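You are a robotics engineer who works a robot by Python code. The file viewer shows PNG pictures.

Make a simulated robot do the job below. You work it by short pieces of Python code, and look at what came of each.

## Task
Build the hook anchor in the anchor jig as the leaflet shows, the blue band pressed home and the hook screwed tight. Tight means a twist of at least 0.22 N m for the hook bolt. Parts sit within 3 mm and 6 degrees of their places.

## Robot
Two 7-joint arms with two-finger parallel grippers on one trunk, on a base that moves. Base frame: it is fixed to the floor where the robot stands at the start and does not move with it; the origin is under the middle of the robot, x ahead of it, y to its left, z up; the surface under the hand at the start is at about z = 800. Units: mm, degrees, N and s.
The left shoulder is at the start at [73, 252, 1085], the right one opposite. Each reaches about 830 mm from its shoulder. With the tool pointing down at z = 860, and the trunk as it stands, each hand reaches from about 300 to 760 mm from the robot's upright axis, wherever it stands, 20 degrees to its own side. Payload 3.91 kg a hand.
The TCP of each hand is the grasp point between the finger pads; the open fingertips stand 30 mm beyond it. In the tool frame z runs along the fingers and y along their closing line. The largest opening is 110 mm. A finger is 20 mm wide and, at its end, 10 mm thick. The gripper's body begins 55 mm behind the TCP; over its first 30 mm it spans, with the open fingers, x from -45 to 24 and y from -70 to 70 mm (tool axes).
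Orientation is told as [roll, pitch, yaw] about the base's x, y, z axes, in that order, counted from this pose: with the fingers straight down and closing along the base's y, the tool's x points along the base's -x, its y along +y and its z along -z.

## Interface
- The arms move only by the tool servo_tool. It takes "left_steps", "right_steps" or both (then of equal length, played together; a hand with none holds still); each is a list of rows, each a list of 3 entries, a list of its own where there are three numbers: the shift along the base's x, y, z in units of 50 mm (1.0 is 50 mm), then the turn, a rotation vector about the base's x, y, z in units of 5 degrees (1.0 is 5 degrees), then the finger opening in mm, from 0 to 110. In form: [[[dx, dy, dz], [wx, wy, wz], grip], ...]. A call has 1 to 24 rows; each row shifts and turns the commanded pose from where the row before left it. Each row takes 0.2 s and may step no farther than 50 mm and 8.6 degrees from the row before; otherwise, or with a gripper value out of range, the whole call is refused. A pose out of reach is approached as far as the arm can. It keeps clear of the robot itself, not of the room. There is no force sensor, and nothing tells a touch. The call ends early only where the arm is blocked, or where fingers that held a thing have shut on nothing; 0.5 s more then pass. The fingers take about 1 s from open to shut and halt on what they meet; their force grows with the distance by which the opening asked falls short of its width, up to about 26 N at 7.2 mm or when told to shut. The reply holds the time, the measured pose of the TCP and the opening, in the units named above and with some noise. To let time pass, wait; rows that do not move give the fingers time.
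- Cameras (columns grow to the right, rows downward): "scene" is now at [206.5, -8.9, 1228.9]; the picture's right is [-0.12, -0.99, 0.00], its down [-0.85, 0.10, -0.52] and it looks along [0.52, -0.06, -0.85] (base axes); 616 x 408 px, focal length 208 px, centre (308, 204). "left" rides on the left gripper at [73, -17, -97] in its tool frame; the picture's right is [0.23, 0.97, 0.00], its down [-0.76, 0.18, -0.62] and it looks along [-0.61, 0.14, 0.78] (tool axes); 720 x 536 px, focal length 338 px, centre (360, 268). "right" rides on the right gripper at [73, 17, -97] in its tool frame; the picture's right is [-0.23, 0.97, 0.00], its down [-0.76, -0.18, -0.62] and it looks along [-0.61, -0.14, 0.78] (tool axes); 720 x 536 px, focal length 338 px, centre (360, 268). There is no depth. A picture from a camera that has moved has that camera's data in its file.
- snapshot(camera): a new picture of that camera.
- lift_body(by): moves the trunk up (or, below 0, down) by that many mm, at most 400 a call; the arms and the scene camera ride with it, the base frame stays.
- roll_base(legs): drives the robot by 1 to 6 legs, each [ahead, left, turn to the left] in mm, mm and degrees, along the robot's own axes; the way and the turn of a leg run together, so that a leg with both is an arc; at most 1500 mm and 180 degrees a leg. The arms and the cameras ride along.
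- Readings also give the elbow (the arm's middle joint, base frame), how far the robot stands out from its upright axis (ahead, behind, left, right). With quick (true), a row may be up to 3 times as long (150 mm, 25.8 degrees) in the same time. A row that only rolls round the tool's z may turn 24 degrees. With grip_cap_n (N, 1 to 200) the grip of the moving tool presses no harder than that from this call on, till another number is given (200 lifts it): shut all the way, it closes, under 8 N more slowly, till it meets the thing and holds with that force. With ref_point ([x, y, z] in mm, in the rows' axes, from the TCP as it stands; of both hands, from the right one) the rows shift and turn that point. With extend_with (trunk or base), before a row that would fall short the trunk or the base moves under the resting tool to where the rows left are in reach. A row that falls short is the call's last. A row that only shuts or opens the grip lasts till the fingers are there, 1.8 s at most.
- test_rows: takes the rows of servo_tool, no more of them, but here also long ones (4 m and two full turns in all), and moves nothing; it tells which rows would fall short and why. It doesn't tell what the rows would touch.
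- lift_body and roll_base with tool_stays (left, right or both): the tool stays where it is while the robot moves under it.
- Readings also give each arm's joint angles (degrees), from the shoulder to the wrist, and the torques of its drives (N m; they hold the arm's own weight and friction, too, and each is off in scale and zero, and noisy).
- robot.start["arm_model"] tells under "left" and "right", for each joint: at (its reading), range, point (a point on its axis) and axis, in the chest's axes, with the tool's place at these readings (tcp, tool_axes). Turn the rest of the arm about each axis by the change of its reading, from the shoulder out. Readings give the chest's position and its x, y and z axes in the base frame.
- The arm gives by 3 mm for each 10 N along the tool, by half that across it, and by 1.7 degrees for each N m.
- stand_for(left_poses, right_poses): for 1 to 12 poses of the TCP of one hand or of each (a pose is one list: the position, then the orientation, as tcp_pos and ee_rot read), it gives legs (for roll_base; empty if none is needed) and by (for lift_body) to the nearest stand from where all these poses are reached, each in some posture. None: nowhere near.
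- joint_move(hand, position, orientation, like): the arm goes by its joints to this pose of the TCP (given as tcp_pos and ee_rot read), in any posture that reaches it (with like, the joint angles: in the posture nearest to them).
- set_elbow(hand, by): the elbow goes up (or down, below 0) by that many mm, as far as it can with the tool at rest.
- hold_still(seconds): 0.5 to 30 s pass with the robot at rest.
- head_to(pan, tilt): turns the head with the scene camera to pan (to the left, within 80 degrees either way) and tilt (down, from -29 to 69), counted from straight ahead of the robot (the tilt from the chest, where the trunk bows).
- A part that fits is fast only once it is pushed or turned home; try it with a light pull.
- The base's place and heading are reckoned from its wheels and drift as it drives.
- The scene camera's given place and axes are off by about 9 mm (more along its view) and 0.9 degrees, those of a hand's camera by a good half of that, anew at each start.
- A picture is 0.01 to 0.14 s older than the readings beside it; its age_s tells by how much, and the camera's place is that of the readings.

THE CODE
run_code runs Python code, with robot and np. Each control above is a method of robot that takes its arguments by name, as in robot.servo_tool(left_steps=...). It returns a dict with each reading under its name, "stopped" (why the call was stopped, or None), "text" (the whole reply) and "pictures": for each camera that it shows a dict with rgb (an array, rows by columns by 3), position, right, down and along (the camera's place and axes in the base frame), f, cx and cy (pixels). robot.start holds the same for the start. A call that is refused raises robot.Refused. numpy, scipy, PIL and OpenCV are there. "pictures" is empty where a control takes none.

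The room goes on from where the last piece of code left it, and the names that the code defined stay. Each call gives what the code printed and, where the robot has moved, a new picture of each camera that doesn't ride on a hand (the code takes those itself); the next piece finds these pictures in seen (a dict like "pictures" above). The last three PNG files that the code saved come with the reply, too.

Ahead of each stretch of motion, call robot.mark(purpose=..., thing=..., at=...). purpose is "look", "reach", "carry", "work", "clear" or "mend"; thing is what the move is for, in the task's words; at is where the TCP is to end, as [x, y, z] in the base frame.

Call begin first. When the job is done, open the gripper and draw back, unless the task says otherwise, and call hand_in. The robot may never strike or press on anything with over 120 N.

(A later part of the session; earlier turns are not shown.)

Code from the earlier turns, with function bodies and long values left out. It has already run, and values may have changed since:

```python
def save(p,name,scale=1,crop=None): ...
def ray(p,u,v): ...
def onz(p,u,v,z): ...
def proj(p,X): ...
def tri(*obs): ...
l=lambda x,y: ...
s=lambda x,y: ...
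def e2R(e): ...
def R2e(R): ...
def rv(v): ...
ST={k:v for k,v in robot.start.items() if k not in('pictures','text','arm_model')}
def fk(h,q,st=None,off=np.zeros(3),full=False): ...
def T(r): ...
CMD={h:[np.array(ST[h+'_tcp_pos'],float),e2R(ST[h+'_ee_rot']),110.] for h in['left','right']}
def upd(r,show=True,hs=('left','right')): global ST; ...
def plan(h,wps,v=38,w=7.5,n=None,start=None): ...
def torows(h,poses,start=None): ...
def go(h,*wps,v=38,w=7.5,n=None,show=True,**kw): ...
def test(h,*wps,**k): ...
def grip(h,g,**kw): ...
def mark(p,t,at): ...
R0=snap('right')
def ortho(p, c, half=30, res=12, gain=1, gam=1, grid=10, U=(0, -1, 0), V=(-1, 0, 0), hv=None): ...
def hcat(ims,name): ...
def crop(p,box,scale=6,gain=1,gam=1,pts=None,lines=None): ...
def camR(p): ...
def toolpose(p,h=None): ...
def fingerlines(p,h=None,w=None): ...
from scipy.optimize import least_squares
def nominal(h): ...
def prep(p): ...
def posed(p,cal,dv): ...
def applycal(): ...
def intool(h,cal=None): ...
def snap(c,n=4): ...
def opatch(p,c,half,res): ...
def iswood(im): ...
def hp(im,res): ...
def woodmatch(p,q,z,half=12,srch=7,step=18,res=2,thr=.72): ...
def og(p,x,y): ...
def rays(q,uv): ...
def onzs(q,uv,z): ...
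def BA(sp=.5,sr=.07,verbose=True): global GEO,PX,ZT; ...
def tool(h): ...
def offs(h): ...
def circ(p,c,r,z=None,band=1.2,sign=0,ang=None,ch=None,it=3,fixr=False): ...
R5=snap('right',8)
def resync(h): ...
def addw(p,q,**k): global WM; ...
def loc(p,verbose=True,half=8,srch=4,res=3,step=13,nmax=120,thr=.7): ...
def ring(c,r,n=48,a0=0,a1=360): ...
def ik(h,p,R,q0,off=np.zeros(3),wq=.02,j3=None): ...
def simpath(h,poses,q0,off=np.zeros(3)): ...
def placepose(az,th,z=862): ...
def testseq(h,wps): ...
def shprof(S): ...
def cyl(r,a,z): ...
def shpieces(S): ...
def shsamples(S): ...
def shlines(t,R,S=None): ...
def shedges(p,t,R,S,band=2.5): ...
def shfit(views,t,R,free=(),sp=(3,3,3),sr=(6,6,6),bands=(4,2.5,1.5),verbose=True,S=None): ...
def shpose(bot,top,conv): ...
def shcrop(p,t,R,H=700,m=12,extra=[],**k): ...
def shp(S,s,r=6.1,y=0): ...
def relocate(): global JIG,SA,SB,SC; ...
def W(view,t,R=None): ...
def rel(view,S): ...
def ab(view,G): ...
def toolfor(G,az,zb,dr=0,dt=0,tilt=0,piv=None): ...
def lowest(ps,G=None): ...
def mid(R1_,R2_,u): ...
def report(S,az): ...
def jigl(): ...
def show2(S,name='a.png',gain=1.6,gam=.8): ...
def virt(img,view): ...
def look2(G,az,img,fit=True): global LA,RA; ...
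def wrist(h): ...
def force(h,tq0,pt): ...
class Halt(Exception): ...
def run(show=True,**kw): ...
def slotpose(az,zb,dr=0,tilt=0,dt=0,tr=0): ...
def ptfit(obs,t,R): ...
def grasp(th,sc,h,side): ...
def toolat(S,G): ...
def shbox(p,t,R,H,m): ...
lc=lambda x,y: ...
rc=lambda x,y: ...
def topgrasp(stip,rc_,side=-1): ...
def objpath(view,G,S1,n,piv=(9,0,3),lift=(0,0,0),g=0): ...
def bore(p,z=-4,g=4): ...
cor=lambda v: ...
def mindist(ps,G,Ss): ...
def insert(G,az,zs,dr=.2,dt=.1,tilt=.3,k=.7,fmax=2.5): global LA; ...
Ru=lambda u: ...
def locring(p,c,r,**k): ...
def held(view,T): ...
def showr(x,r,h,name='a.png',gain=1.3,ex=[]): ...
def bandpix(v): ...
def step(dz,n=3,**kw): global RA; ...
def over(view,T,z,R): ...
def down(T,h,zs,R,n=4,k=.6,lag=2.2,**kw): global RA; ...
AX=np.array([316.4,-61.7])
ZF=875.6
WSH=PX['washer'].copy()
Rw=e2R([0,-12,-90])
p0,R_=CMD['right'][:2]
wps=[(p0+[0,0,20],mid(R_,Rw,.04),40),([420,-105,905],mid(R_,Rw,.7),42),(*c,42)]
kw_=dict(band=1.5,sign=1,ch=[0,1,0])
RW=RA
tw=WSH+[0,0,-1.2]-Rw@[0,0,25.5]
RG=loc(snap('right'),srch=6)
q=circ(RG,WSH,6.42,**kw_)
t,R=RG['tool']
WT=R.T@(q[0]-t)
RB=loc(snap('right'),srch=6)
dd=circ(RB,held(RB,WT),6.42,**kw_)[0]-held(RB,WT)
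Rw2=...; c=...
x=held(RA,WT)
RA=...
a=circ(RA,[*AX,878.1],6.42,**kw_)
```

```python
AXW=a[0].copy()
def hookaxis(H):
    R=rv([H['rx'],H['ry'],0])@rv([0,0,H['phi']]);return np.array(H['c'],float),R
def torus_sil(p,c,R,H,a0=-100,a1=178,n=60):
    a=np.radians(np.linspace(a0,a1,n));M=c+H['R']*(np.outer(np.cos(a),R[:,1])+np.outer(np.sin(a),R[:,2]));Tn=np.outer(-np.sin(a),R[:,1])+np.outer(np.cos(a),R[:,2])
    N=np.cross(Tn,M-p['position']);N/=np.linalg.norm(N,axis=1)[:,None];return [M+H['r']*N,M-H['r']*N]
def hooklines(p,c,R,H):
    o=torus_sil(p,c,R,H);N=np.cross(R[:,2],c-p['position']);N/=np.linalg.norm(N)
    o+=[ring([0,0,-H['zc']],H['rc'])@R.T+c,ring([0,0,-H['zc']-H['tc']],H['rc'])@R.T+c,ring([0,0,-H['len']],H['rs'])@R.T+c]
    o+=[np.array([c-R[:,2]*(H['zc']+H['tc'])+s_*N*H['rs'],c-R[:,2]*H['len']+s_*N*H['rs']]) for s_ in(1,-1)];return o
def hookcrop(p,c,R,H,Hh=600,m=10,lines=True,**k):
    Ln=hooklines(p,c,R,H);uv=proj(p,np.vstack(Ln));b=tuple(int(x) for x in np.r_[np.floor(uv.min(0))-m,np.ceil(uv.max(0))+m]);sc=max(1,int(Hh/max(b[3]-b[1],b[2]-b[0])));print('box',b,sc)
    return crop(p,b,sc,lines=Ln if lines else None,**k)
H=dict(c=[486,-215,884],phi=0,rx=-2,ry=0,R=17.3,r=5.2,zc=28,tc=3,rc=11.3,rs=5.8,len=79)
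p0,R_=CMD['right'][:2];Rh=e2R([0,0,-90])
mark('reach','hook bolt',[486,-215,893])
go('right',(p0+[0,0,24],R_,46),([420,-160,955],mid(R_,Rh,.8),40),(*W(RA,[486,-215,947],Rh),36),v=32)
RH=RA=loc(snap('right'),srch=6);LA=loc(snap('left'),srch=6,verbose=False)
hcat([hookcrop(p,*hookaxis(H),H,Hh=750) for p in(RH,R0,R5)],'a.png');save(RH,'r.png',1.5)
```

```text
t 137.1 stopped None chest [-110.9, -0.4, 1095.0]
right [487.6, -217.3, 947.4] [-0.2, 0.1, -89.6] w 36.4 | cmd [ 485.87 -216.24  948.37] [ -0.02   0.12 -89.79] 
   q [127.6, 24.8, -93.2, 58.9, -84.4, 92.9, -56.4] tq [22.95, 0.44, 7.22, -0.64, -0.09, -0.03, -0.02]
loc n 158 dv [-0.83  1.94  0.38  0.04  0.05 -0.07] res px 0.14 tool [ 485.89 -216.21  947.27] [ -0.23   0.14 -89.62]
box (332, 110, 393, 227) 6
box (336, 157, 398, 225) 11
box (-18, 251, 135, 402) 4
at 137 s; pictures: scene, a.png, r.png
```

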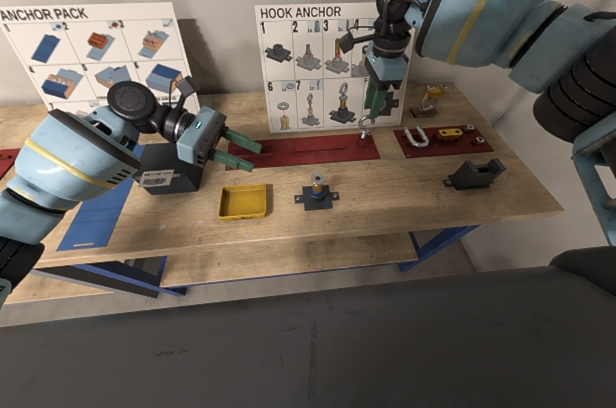

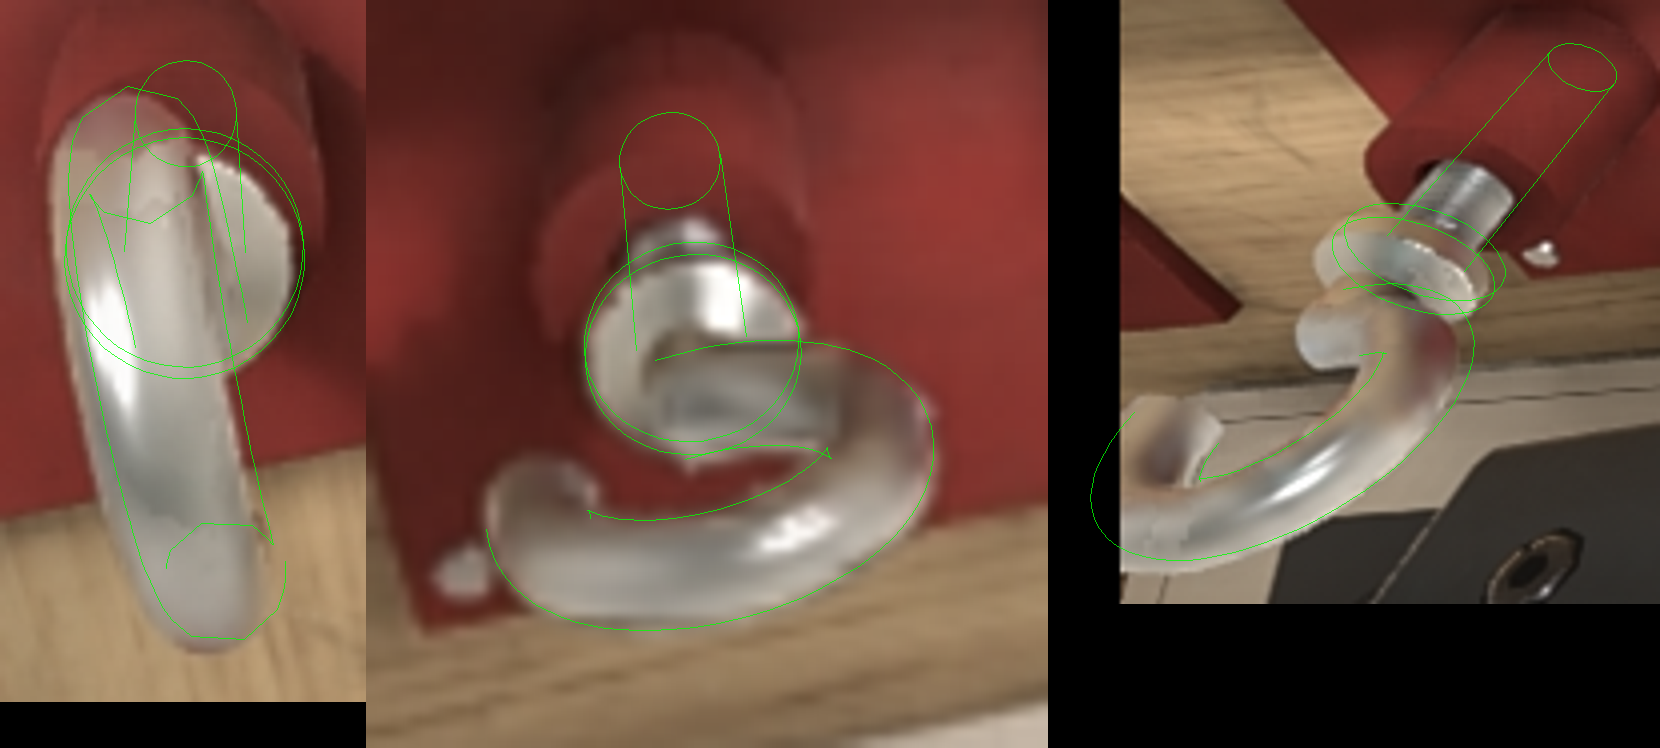

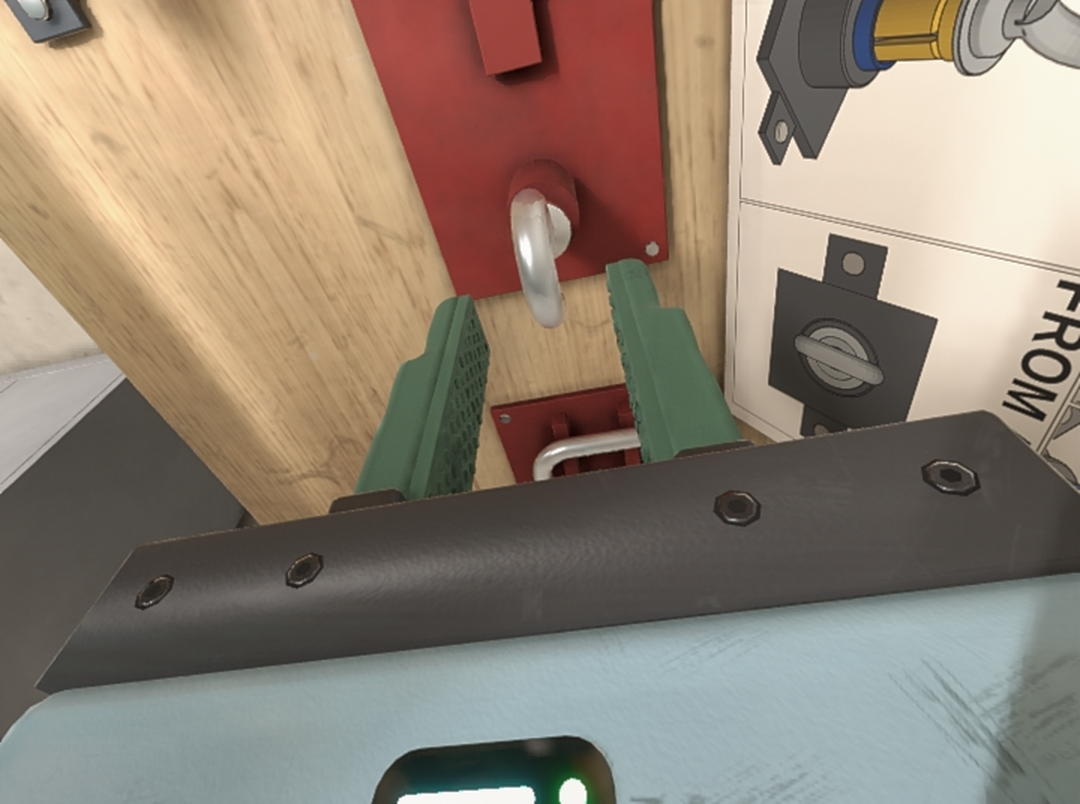

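```python
def cv(box,sc,off,L): return np.array([[box[0]+(x-off)/sc,box[1]+y/sc] for x,y in L])
HO=[(RH,'t',cv((332,110),6,0,[(48,200),(57,300),(80,420),(115,540),(150,615),(205,652),(255,610),(250,490),(232,385),(125,92),(65,125),(180,115)])),
(RH,'c',cv((332,110),6,0,[(295,250),(280,320),(250,180),(240,365)])),
(R0,'t',cv((336,157),11,366,[(487,510),(510,580),(620,620),(750,612),(870,550),(933,450),(900,370),(650,508),(750,490)])),
(R0,'c',cv((336,157),11,366,[(587,350),(620,280),(700,252),(790,300),(610,420)])),
(R5,'t',cv((-18,251),4,1048,[(1460,350),(1430,440),(1350,505),(1250,555),(1150,570),(1250,470),(1320,425),(1355,380)])),
(R5,'c',cv((-18,251),4,1048,[(1316,255),(1345,222),(1390,217),(1475,300),(1460,265)])),
(R5,'s',cv((-18,251),4,1048,[(1400,210),(1425,172),(1478,255),(1510,213)])),(RW,'s',np.array([[571,466],[607,466]])/1.5)]
def hookfit(HO,H,free):
    def mk(x): h=dict(H);h['c']=x[:3];h.update(zip(free,x[3:]));return h
    def f(x):
        h=mk(x);c,R=hookaxis(h);out=[]
        for p,k,uv in HO:
            d=rays(p,uv);d/=np.linalg.norm(d,axis=1)[:,None];o=p['position']
            if k=='t':
                a=np.radians(np.linspace(-110,185,600));M=c+h['R']*(np.outer(np.cos(a),R[:,1])+np.outer(np.sin(a),R[:,2]))-o
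                out.append(np.sqrt((M**2).sum(1)[None]-(d@M.T)**2).min(1)-h['r'])
            if k=='c':
                cc=c-R[:,2]*h['zc'];X=o+d*((cc-o)@R[:,2]/(d@R[:,2]))[:,None];out.append((np.linalg.norm(X-cc,axis=1)-h['rc'])*.6)
            if k=='s':
                n=np.cross(d,R[:,2]);out.append(abs(n@(c-o))/np.linalg.norm(n,axis=1)-h['rs'])
        return np.concatenate(out)
    so=least_squares(f,np.r_[H['c'],[H[k] for k in free]],loss='soft_l1',f_scale=.25);print(so.fun.round(1),'\nsd',.25*np.sqrt(np.diag(np.linalg.pinv(so.jac.T@so.jac))));h=mk(so.x);print({k:np.round(v,2).tolist() for k,v in h.items()});return h
H=hookfit(HO,H,['phi','rx','ry','R','r','zc','rc','rs']);H['tc']=0
hcat([hookcrop(p,*hookaxis(H),H,Hh=600) for p in(RH,R0,R5)],'a.png')
c,R=hookaxis(H);Rg=R@e2R([0,0,-90]);tg=c+R[:,2]*9.5;print(tg,R2e(Rg))
z=CMD['right'][1][:,2]
for sh in(0,.3,1):
    try: print(sh,robot.test_rows(right_steps=[[list(z*sh/50),list(z*4.5),36]])['text'])
    except Exception as e: print(sh,e)
```

```text
[ 0.2  0.1 -0.1 -0.5 -0.9 -0.  -0.5  0.7 -0.9 -0.1  0.1  0.2  0.2 -0.  -0.2 -0.1  0.2  0.4 -0.5 -0.3 -0.9 -0.5  0.3  0.2  0.3 -0.1  0.  -0.   0.1
  0.  -0.4  0.8  0.4  0.4  0.2 -0.8 -0.5  0.4  0.2  0.2  0.9 -0.5 -1.  -0.8  0.1  0.1 -0.  -0.1  0.2] 
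sd [0.16 0.18 0.34 0.75 0.48 0.27 0.21 0.15 0.59 0.16 0.14]
{'c': [484.63, -214.32, 886.27], 'phi': -1.3, 'rx': -2.78, 'ry': -0.23, 'R': 16.84, 'r': 5.45, 'zc': 28.06, 'tc': 3, 'rc': 11.28, 'rs': 6.66, 'len': 79}
box (330, 110, 391, 229) 5
box (337, 156, 399, 225) 8
box (-22, 251, 133, 404) 3
[ 484.59 -213.86  895.76] [  0.3   -2.78 -91.31]
0 every row is in reach
0.3 every row is in reach
1 every row is in reach
at 137 s; pictures: scene, a.png
```

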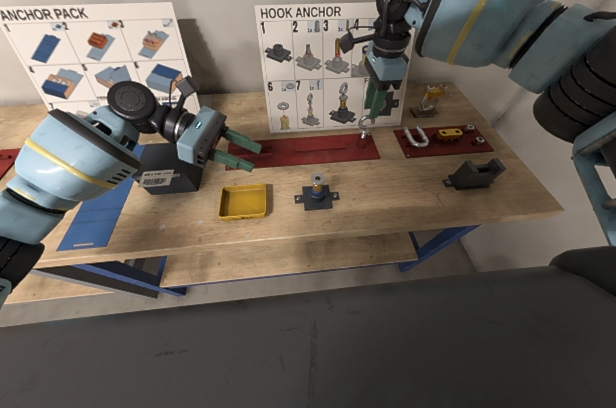

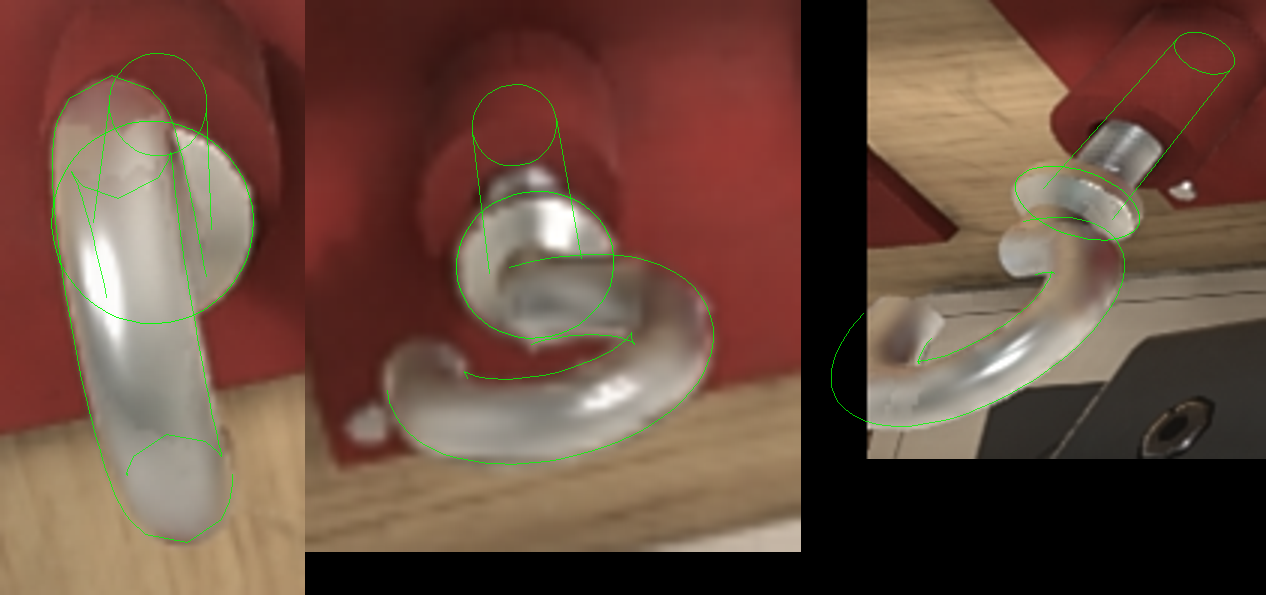

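```python
go('right',(*W(RA,tg-Rg[:,2]*30,Rg),30),(*W(RA,tg,Rg),24),n=5,show=False)
RA=loc(snap('right'),srch=6);print('err',RA['tool'][0]-tg);RH2=RA
cc=W(RA,tg,Rg) if np.linalg.norm((RA['tool'][0]-tg)[:2])>.7 else CMD['right'][:2];cc=(CMD['right'][0]*.4+cc[0]*.6,cc[1])
run(right=[(*cc,24),(*cc,0),(*cc,0),(*cc,0)],grip_cap_n=20)
RG=loc(snap('right'),srch=6);print('err',RG['tool'][0]-tg);GH=rel(RG,hookaxis(H));print(GH[0]);GH[0][1]=0
mark('carry','hook bolt',[*AX,922])
go('right',(cc[0]+R[:,2]*6,),(cc[0]+R[:,2]*46,),n=7)
RB=loc(snap('right'),srch=6);LA=loc(snap('left'),srch=6,verbose=False)
hcat([hookcrop(RH2,*hookaxis(H),H,Hh=700),hookcrop(RG,*ab(RG,GH),H,Hh=700),hookcrop(RB,*ab(RB,GH),H,Hh=700)],'a.png')
```

```text
loc n 138 dv [-1.58  3.06 -0.85  0.04  0.1   0.02] res px 0.16 tool [ 484.03 -212.7   894.41] [  0.47  -2.73 -91.86]
err [-0.56  1.16 -1.35]
t 139.6 stopped None chest [-110.9, -0.4, 1095.0]
right [485.9, -214.9, 895.3] [0.6, -2.8, -91.2] w 10.9 | cmd [ 484.9  -214.59  897.67] [  0.33  -2.85 -90.94] 
   q [123.7, 24.6, -95.5, 61.3, -88.2, 88.6, -52.3] tq [22.41, -0.58, 7.72, -0.93, -0.04, 0.09, -0.03]
loc n 149 dv [-0.9   1.   -0.2   0.05  0.08 -0.09] res px 0.15 tool [ 484.02 -213.56  895.45] [  0.5   -2.8  -91.29]
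err [-0.57  0.31 -0.31]
[-0.3   0.54  9.21]
t 141.5 stopped None chest [-110.8, -0.4, 1095.0]
right [486.9, -212.7, 942.6] [0.6, -2.8, -91.2] w 10.9 | cmd [ 484.72 -212.36  943.61] [  0.33  -2.85 -90.94] 
   q [128.3, 23.7, -95.6, 59.9, -85.4, 92.4, -53.0] tq [23.43, 0.31, 7.78, -0.8, -0.08, 0.11, 0.0]
loc n 174 dv [-1.05  1.75 -1.65  0.    0.03 -0.05] res px 0.16 tool [ 485.32 -210.9   942.4 ] [  0.53  -2.74 -91.3 ]
box (328, 136, 401, 306) 4
box (327, 134, 399, 303) 4
box (327, 134, 399, 303) 4
at 141 s; pictures: scene, a.png
```

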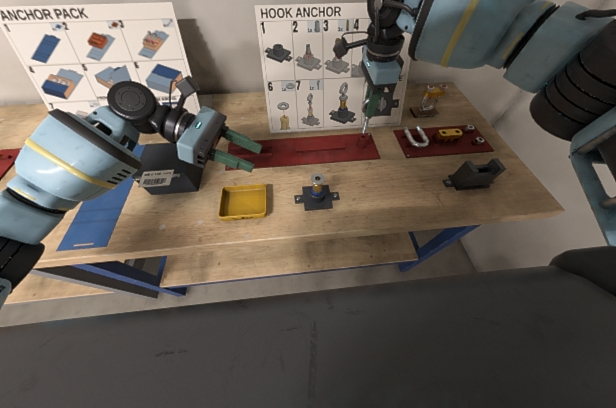

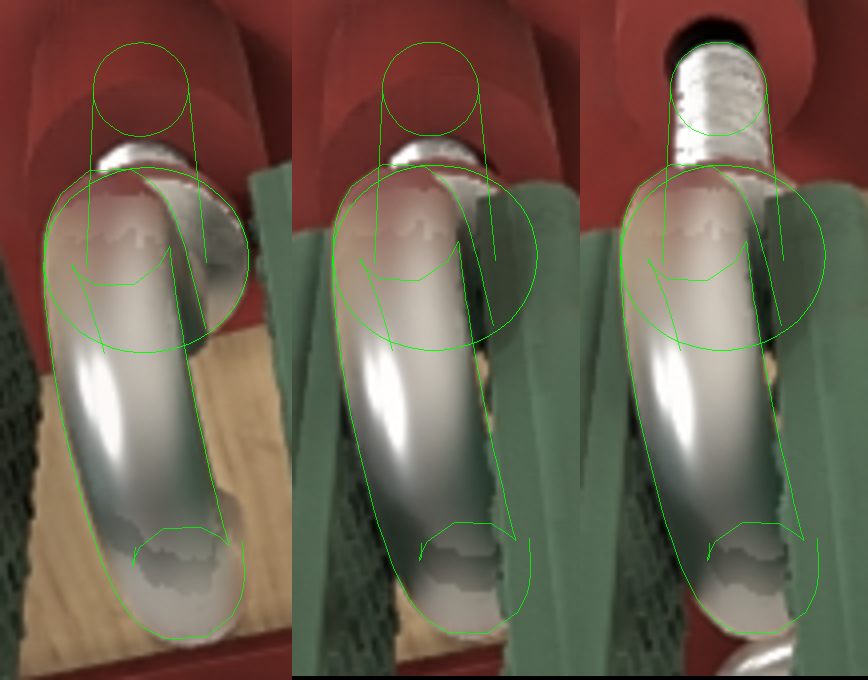

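```python
H['len']=81.;H['rs']=5.9;TT=GH[0]-GH[1][:,2]*H['len'];print(TT)
AX=AXW[:2].copy();Ri=rv([0,0,55+90])@GH[1].T;print(R2e(Ri))
p0,R_=CMD['right'][:2];c=over(RB,TT,886,Ri)
wps=[([460,-190,985],mid(R_,Ri,.2)),(c[0]+[25,-22,14],mid(R_,Ri,.9)),c]
test('right',*wps,w=8.3)
go('right',*wps,w=8.3)
RA=loc(snap('right',6),srch=6);LA=loc(snap('left',6),srch=6,verbose=False)
print('tip',held(RA,TT)-[*AX,878.1])
def showh(name='a.png',z=885,ms=(50,48)):
    ims=[]
    for p,sc,m in((RA,7,ms[0]),(LA,9,ms[1])):
        u,v=proj(p,[*AX,z]).round().astype(int);b=(int(u-m),int(v-m),int(u+m),int(v+m));print('box',b,sc);ims.append(crop(p,b,sc,gain=1.05,lines=hooklines(p,*ab(RA,GH),H)+[ring([*AX,878.1],6.42)]))
    hcat(ims,name)
showh();hookcrop(LA,*ab(RA,GH),H,Hh=1000).save('b.png')
```

```text
[-0.27 -0.29 90.21]
[ 0.21 -0.02 55.01]
every row is in reach
t 145.6 stopped None chest [-113.1, -0.4, 1096.0]
right [315.3, -64.9, 976.0] [0.4, 0.2, 55.7] w 10.9 | cmd [315.75 -63.32 977.42] [ 0.31  0.18 55.37] 
   q [128.7, 23.0, -86.0, 99.1, -81.2, 95.8, -158.8] tq [18.78, 0.75, 9.36, -1.26, 0.01, 0.05, -0.01]
loc n 96 dv [-0.14  1.19 -0.06  0.03 -0.01  0.13] res px 0.15 tool [315.42 -64.09 976.06] [ 0.4   0.13 55.55]
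tip [-1.34 -2.24  7.75]
box (313, 109, 413, 209) 7
box (327, 43, 423, 139) 9
box (358, -142, 456, 104) 4
at 146 s; pictures: scene, a.png, b.png
```

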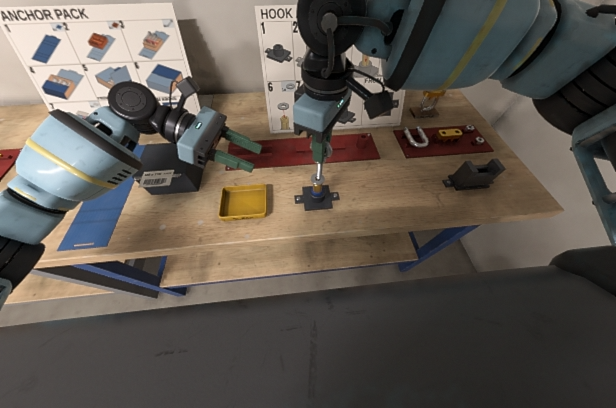

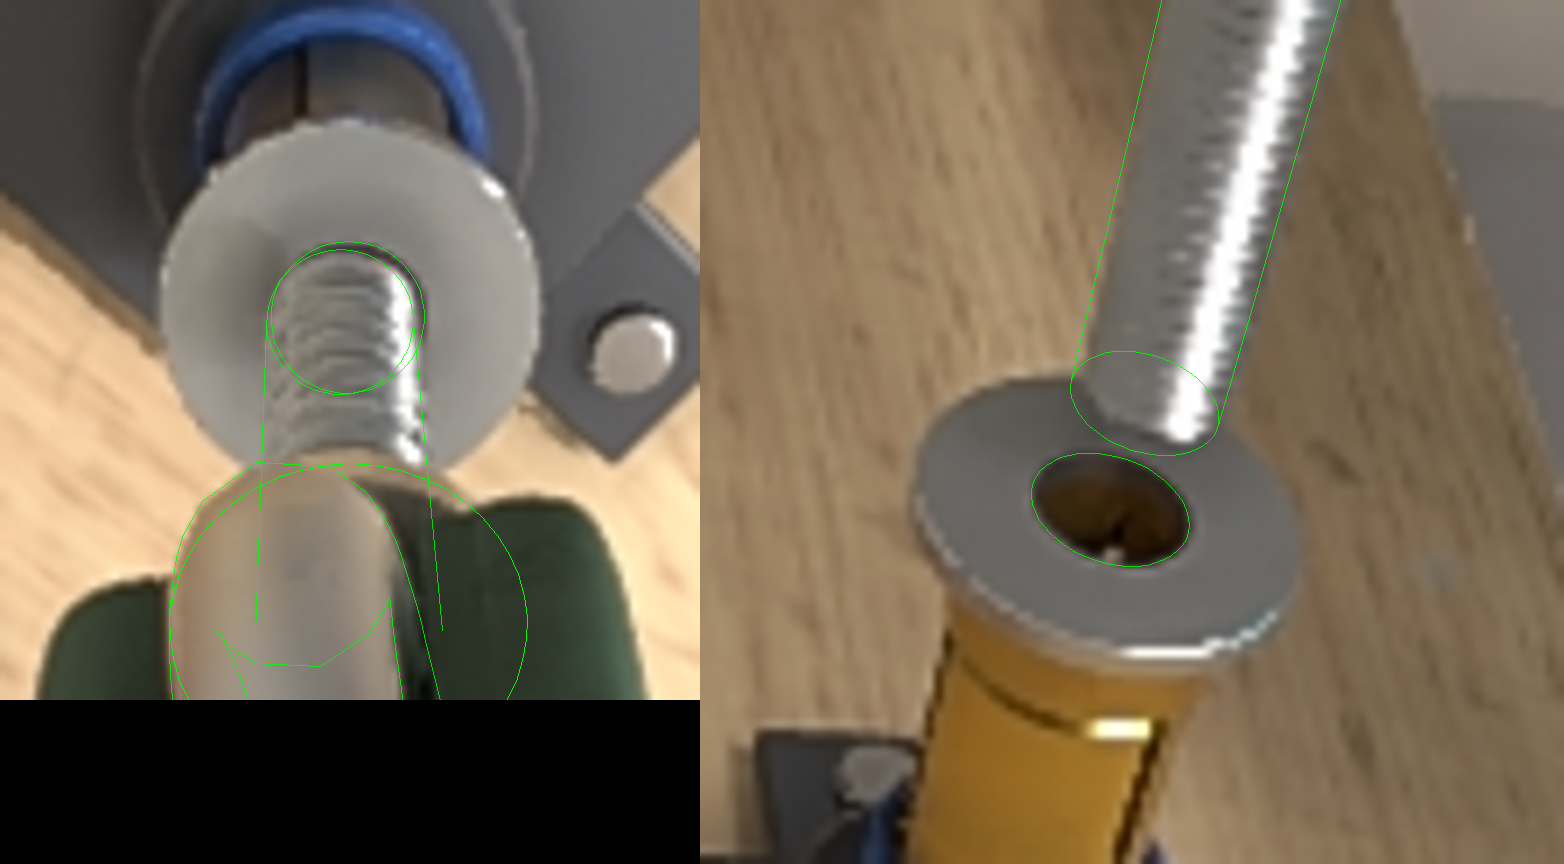

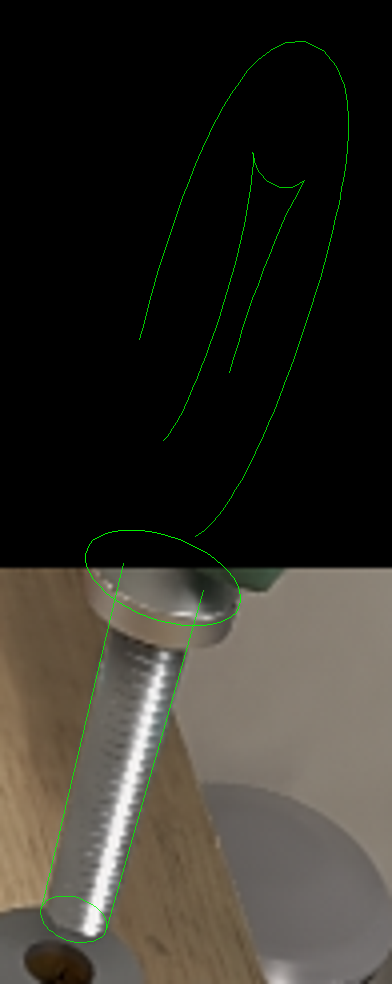

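```python
down(TT,0,[881],Ri,n=4,k=.75)
if np.linalg.norm(held(RA,TT)[:2]-AX)>.6: down(TT,0,[879.5],Ri,n=2,k=.6)
if np.linalg.norm(held(RA,TT)[:2]-AX)<.9: down(TT,0,[870],Ri,n=5,k=.5)
LA=loc(snap('left',6),srch=6,verbose=False);showh()
```

```text
at [ -0.08  -0.19 881.18] rot [ 0.44  0.06 54.89] F [ 0.21  0.26 -0.34] w 10.9 [18.96, -0.17, 9.38, -1.31, 0.04, 0.15, -0.07]
at [  0.23   0.43 869.91] rot [ 0.01 -0.16 54.88] F [-0.33 -0.44  0.74] w 10.9 [18.62, -0.18, 9.37, -0.83, -0.04, 0.01, 0.0]
box (311, 115, 411, 215) 7
box (327, 43, 423, 139) 9
at 148 s; pictures: scene, a.png
```

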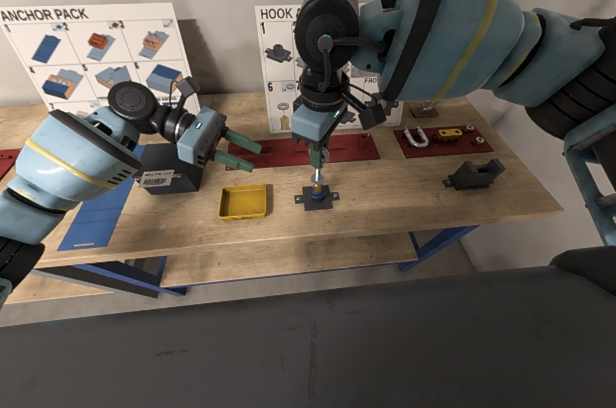

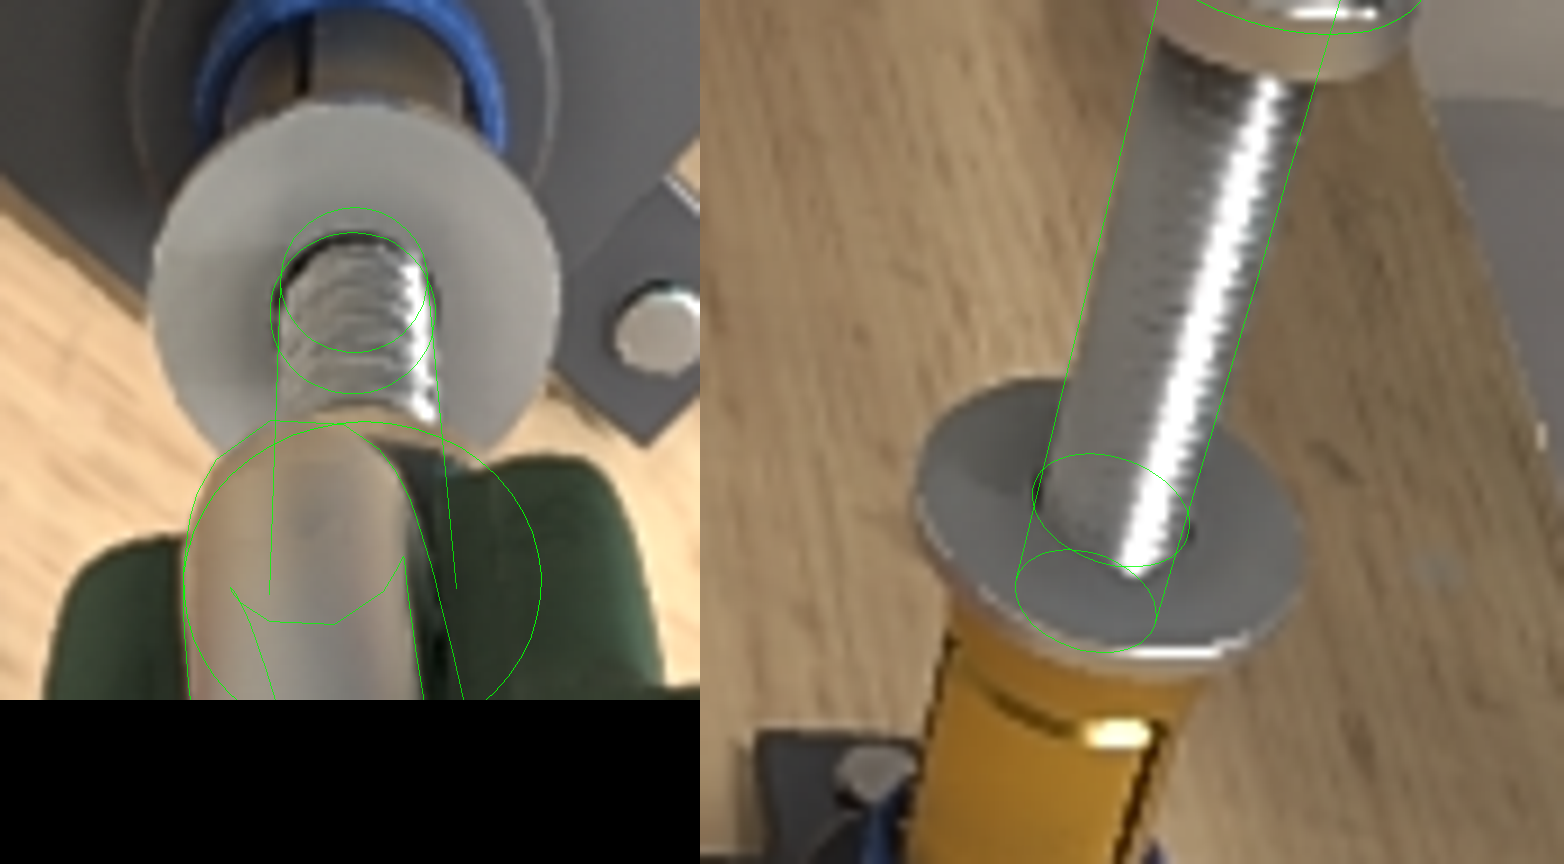

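```python
AX=np.array([315.9,-62.5])
down(TT,0,[840],Ri,n=6,k=.6)
down(TT,0,[835.5,832.5],Ri,n=3,k=.5,lag=1.5)
LA=loc(snap('left',6),srch=6,verbose=False);showh();print(ST['right_joint angles'])
z=CMD['right'][1][:,2]
for a in(-20,-30,-40,330,345,360): print(a,robot.test_rows(right_steps=[[[0,0,0],list(z*a/5/20),0]]*20)['text'][:160])
```

```text
at [  1.     0.62 840.01] rot [ 0.   -0.14 54.89] F [ 0.04  0.01 -0.73] w 10.9 [19.05, 0.07, 9.54, -0.71, -0.03, 0.01, -0.05]
at [  0.15   0.41 836.96] rot [ 0.13 -0.01 54.85] F [ 1.1  -0.7   3.87] w 10.9 [17.77, 0.05, 8.01, 0.09, 0.31, -0.13, -0.04]
at [  0.22   0.2  837.08] rot [ 0.34 -0.17 54.89] F [ 0.52 -0.5  13.18] w 10.9 [13.51, -0.67, 5.17, -0.57, 0.11, -0.09, -0.08]
lag
box (313, 144, 413, 244) 7
box (327, 42, 423, 138) 9
[124.0, 23.3, -88.6, 100.5, -86.4, 91.8, -157.7]
-20 every row is in reach
-30 every row is in reach
-40 every row is in reach
330 every row is in reach
345 every row is in reach
360 every row is in reach
at 151 s; pictures: scene, a.png
```

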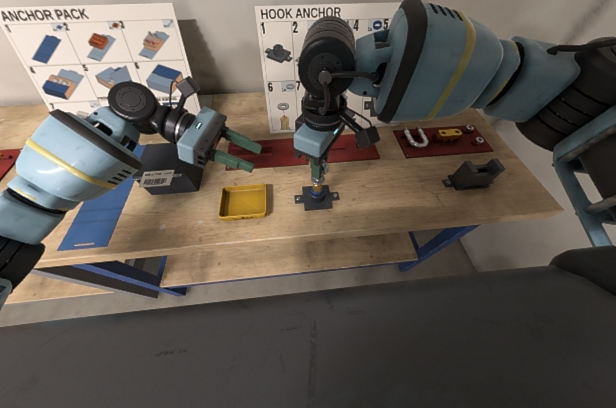

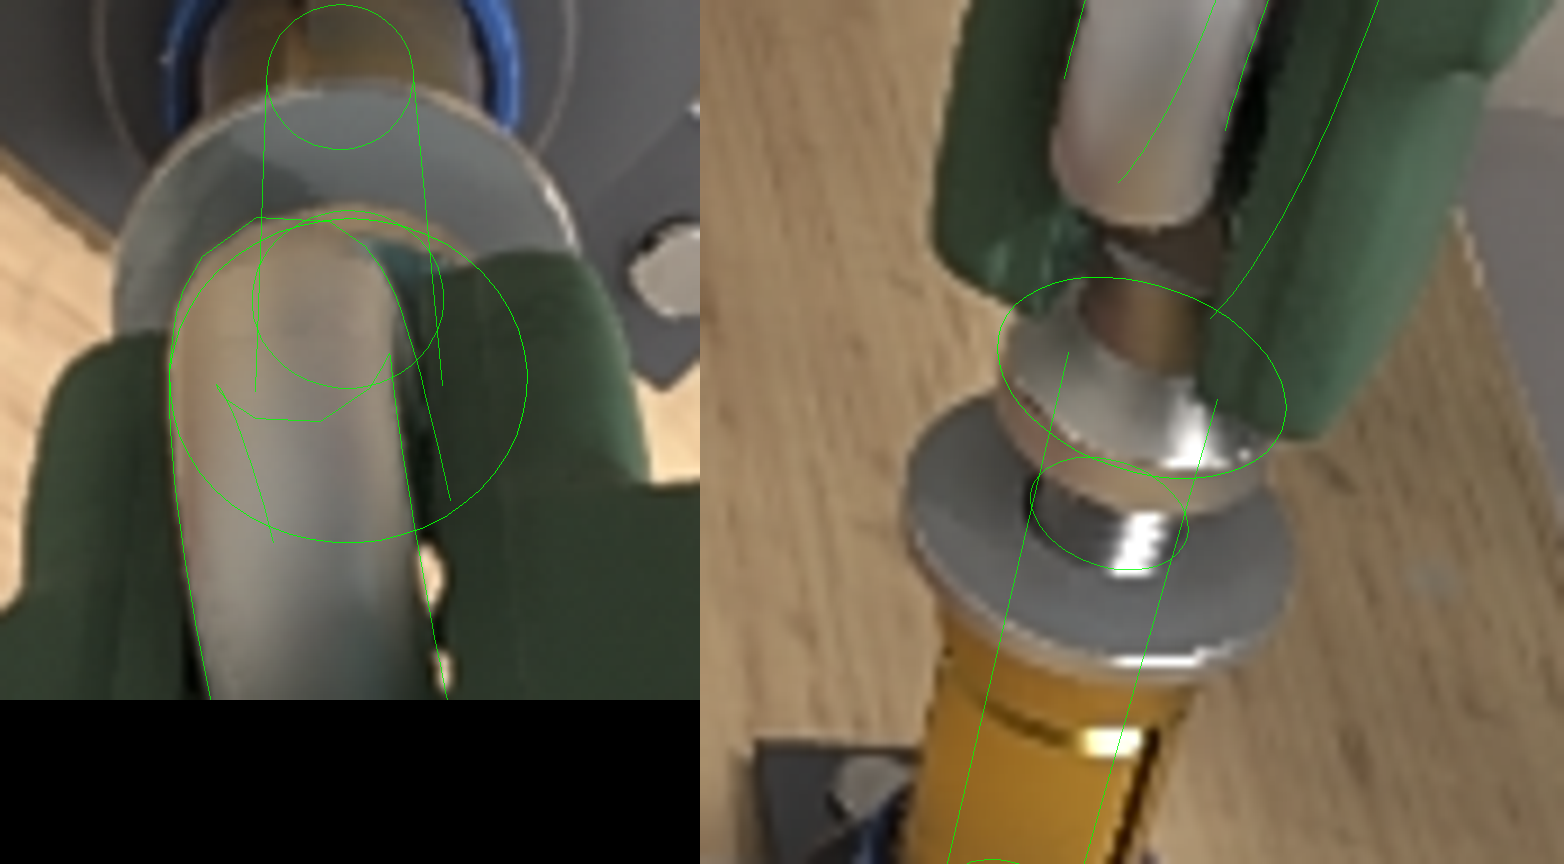

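```python
def turnposes(ang,dz=0,g=0,rate=20,start=None,dxy=(0,0),ease=True):
    p0,R_,_=start or CMD['right'];N=int(np.ceil(abs(ang)/rate))+(1 if ease and abs(ang)>2*rate else 0);wt=np.ones(N)
    if ease and N>2: wt[0]=wt[-1]=.5
    off=np.array([-.28,-.12,0.]);a0=p0+R_@off;out=[]
    for u in np.cumsum(wt)/wt.sum():
        R=rv([0,0,-ang*u])@R_;out.append((a0+np.array([*dxy,dz])*u-R@off,R,g))
    return out
TURN=0;LOG=[]
def state(tag=''):
    global RA,LA
    RA=loc(snap('right',2),srch=6,verbose=False);x=held(RA,TT)-[*AX,0];print(tag,'turn',TURN,'tip',x,'rot',R2e(RA['tool'][1]),'cmd',CMD['right'][0],R2e(CMD['right'][1]),'w',ST['right_gripper_width'],'j7',ST['right_joint angles'][6],'tq',ST['right_joint torques']);return x
mark('work','hook bolt',[*AX,919.5])
ps=plan('right',[(CMD['right'][0]+[0,0,2],)],n=1);ps+=turnposes(140,-1,start=ps[-1])
run(right=ps,show=False);TURN+=140;state()
LA=loc(snap('left',4),srch=6,verbose=False);showh()
```

```text
turn 140 tip [ -0.58   0.66 836.32] rot [  0.2    0.01 -84.4 ] cmd [316.03 -62.44 923.52] [  0.3    0.15 -84.74] w 10.9 j7 -18.2 tq [15.47, 0.08, 6.43, -1.03, -0.47, -0.76, -0.01]
box (314, 146, 414, 246) 7
box (327, 43, 423, 139) 9
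at 153 s; pictures: scene, a.png
```

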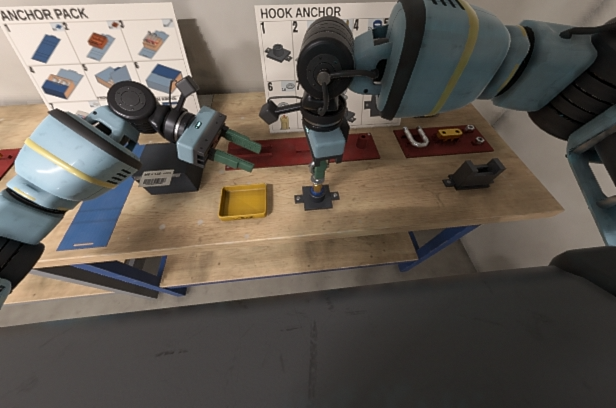

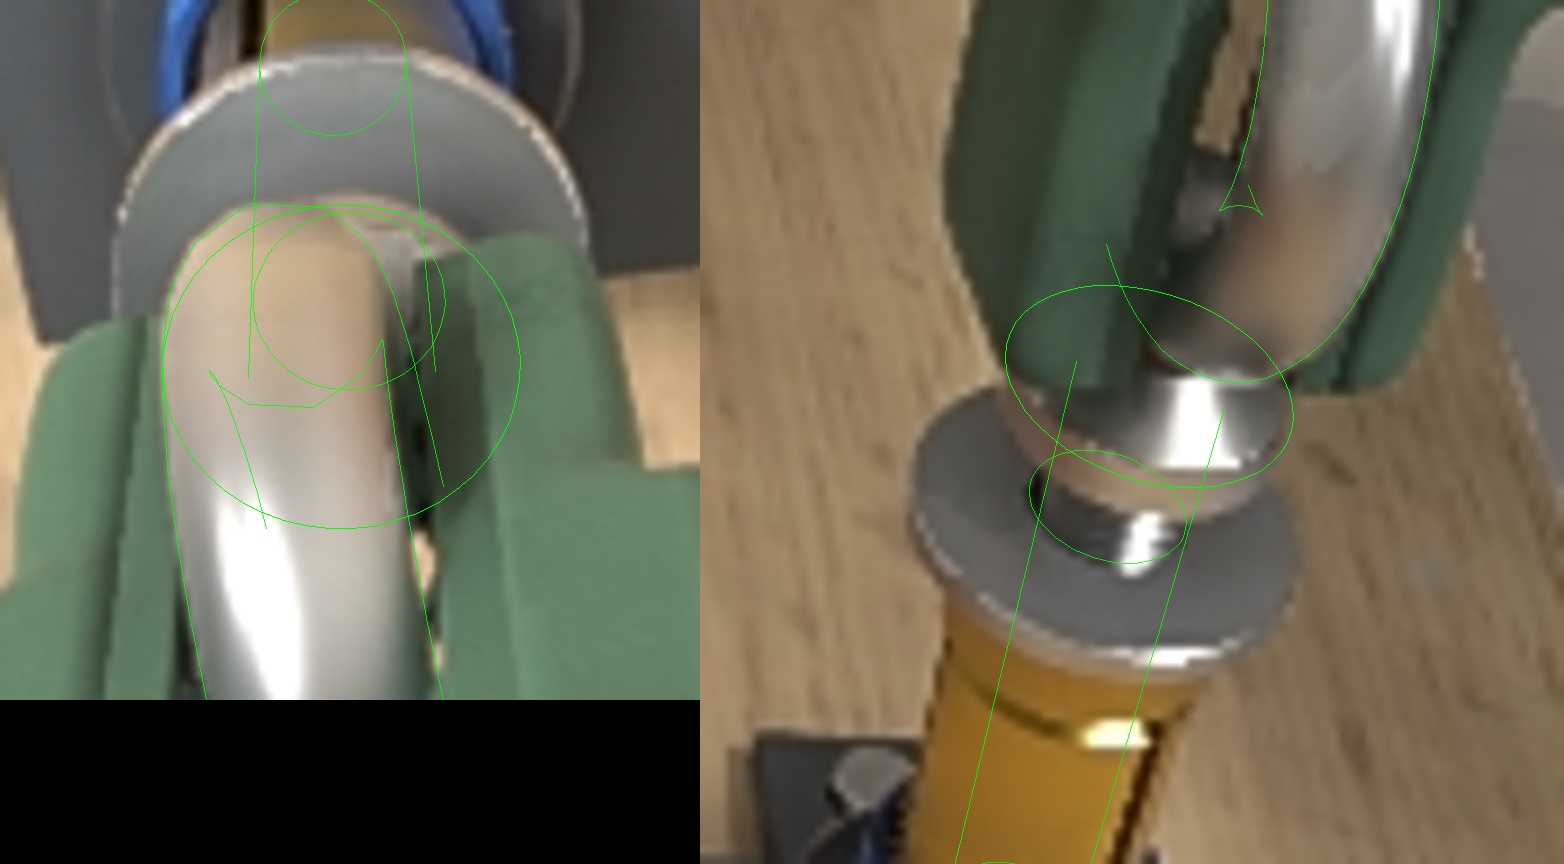

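```python
run(right=turnposes(186,-.3,dxy=(.3,-.4),rate=22),show=False);TURN+=186;state()
LA=loc(snap('left',4),srch=6,verbose=False);showh()
z=CMD['right'][1][:,2]
for a in(-360,10,20): print(a,robot.test_rows(right_steps=[[[0,0,0],[0,0,-a/5/20],0]]*20)['text'][:160])
```

```text
turn 326 tip [  0.17  -0.5  835.31] rot [ 0.29  0.12 89.16] cmd [316.12 -63.4  923.22] [ 0.3   0.15 89.26] w 10.9 j7 166.9 tq [15.83, -0.72, 6.52, -1.36, 0.1, -0.09, -0.02]
box (313, 147, 413, 247) 7
box (327, 43, 423, 139) 9
-360 right hand would fall short: row 20 (row 20: joint 7 at its end (1 is at the shoulder); short by 0.0 mm and 20.0 degrees; another posture of the arm reaches the
10 every row is in reach
20 every row is in reach
at 156 s; pictures: scene, a.png
```

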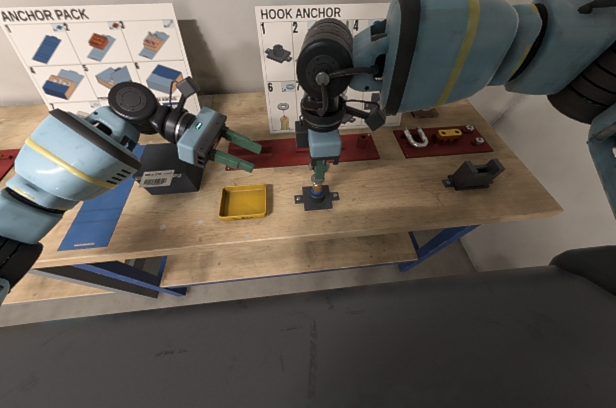

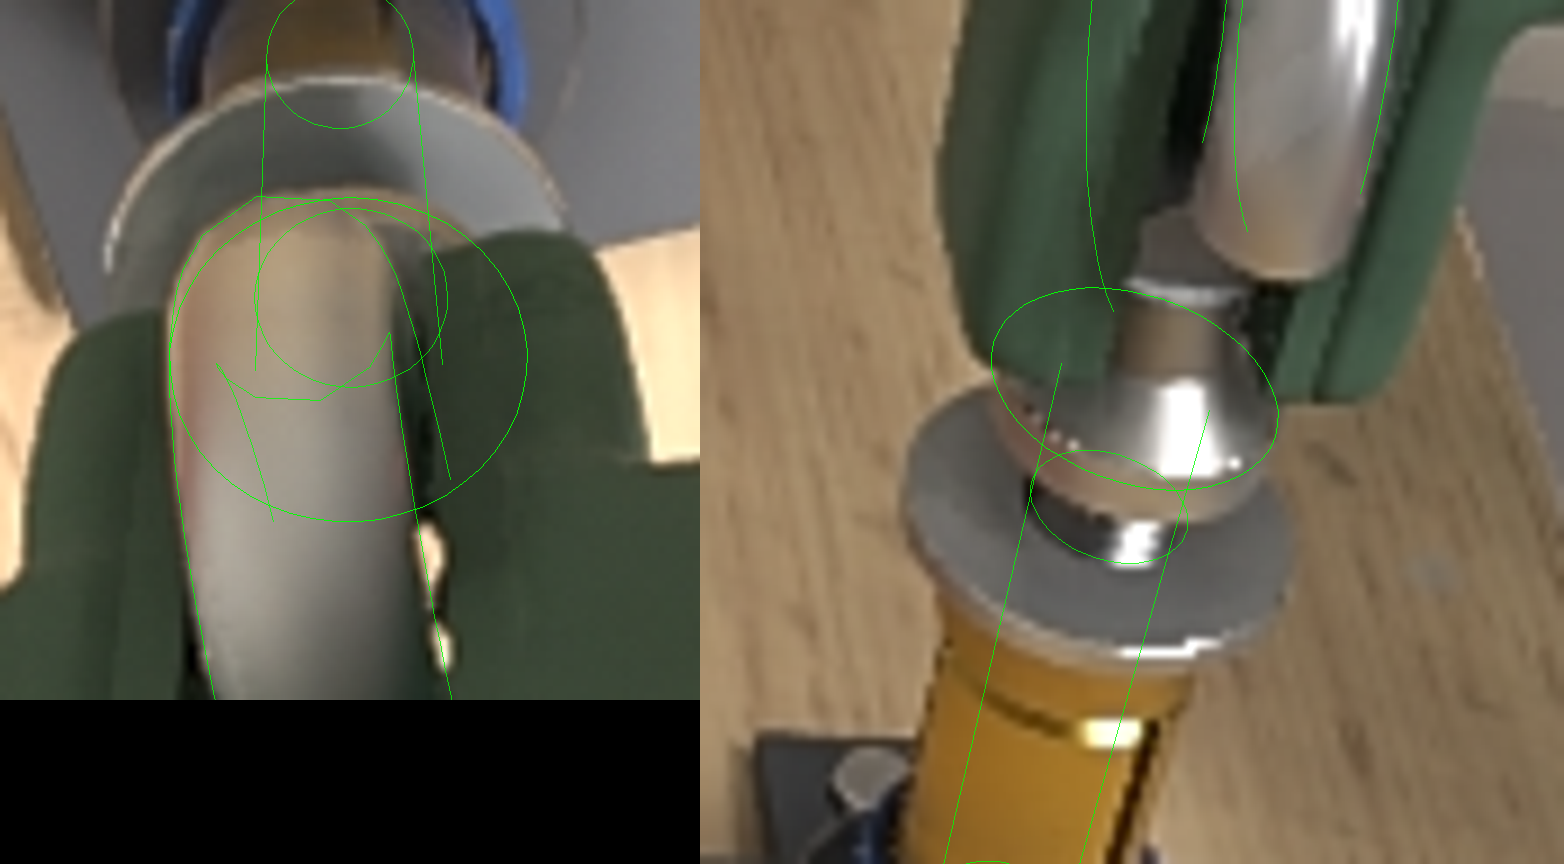

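```python
def regrip(dz=0,dxy=(0,0),back=180,cap=20):
    p0,R_,_=CMD['right'];p=p0+[0,0,dz]
    ps=([(p,R_,0)] if abs(dz)>.8 else [])+[(p,R_,56)];ps+=turnposes(-back,0,56,rate=23.5,start=ps[-1],dxy=dxy);ps+=[(*ps[-1][:2],56),(*ps[-1][:2],0)]
    run(right=ps,show=False,grip_cap_n=cap)
def collar(p):
    zs=np.arange(876,896,.1);an=np.radians(np.arange(95,125,3.));X=np.stack([AX[0]+11.1*np.cos(an)[None]+0*zs[:,None],AX[1]+11.1*np.sin(an)[None]+0*zs[:,None],zs[:,None]+0*an[None]],-1)
    return X
LS=[LA]
regrip(3.0,(-.1,.3));x=state('gripped')
run(right=turnposes(180,-1.2,rate=22,dxy=(.1,-.3)),show=False);TURN+=180;x2=state('turned');print('fed',x2[2]-x[2])
LA=loc(snap('left',4),srch=6,verbose=False);LS.append(LA);showh()
```

```text
gripped turn 326 tip [  0.36   0.46 835.91] rot [  0.01   0.25 -90.92] cmd [316.26 -62.55 926.22] [  0.3    0.15 -90.74] w 10.8 j7 -12.1 tq [18.41, -0.02, 9.42, -1.71, -0.31, 0.08, -0.06]
turned turn 506 tip [  0.57  -0.8  835.02] rot [ 0.24  0.12 89.25] cmd [316.12 -63.4  925.02] [ 0.3   0.15 89.26] w 10.8 j7 166.9 tq [17.82, -0.07, 7.61, -1.48, -0.07, -0.02, 0.0]
fed -0.8852877907182801
box (314, 147, 414, 247) 7
box (327, 42, 423, 138) 9
at 163 s; pictures: scene, a.png
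```

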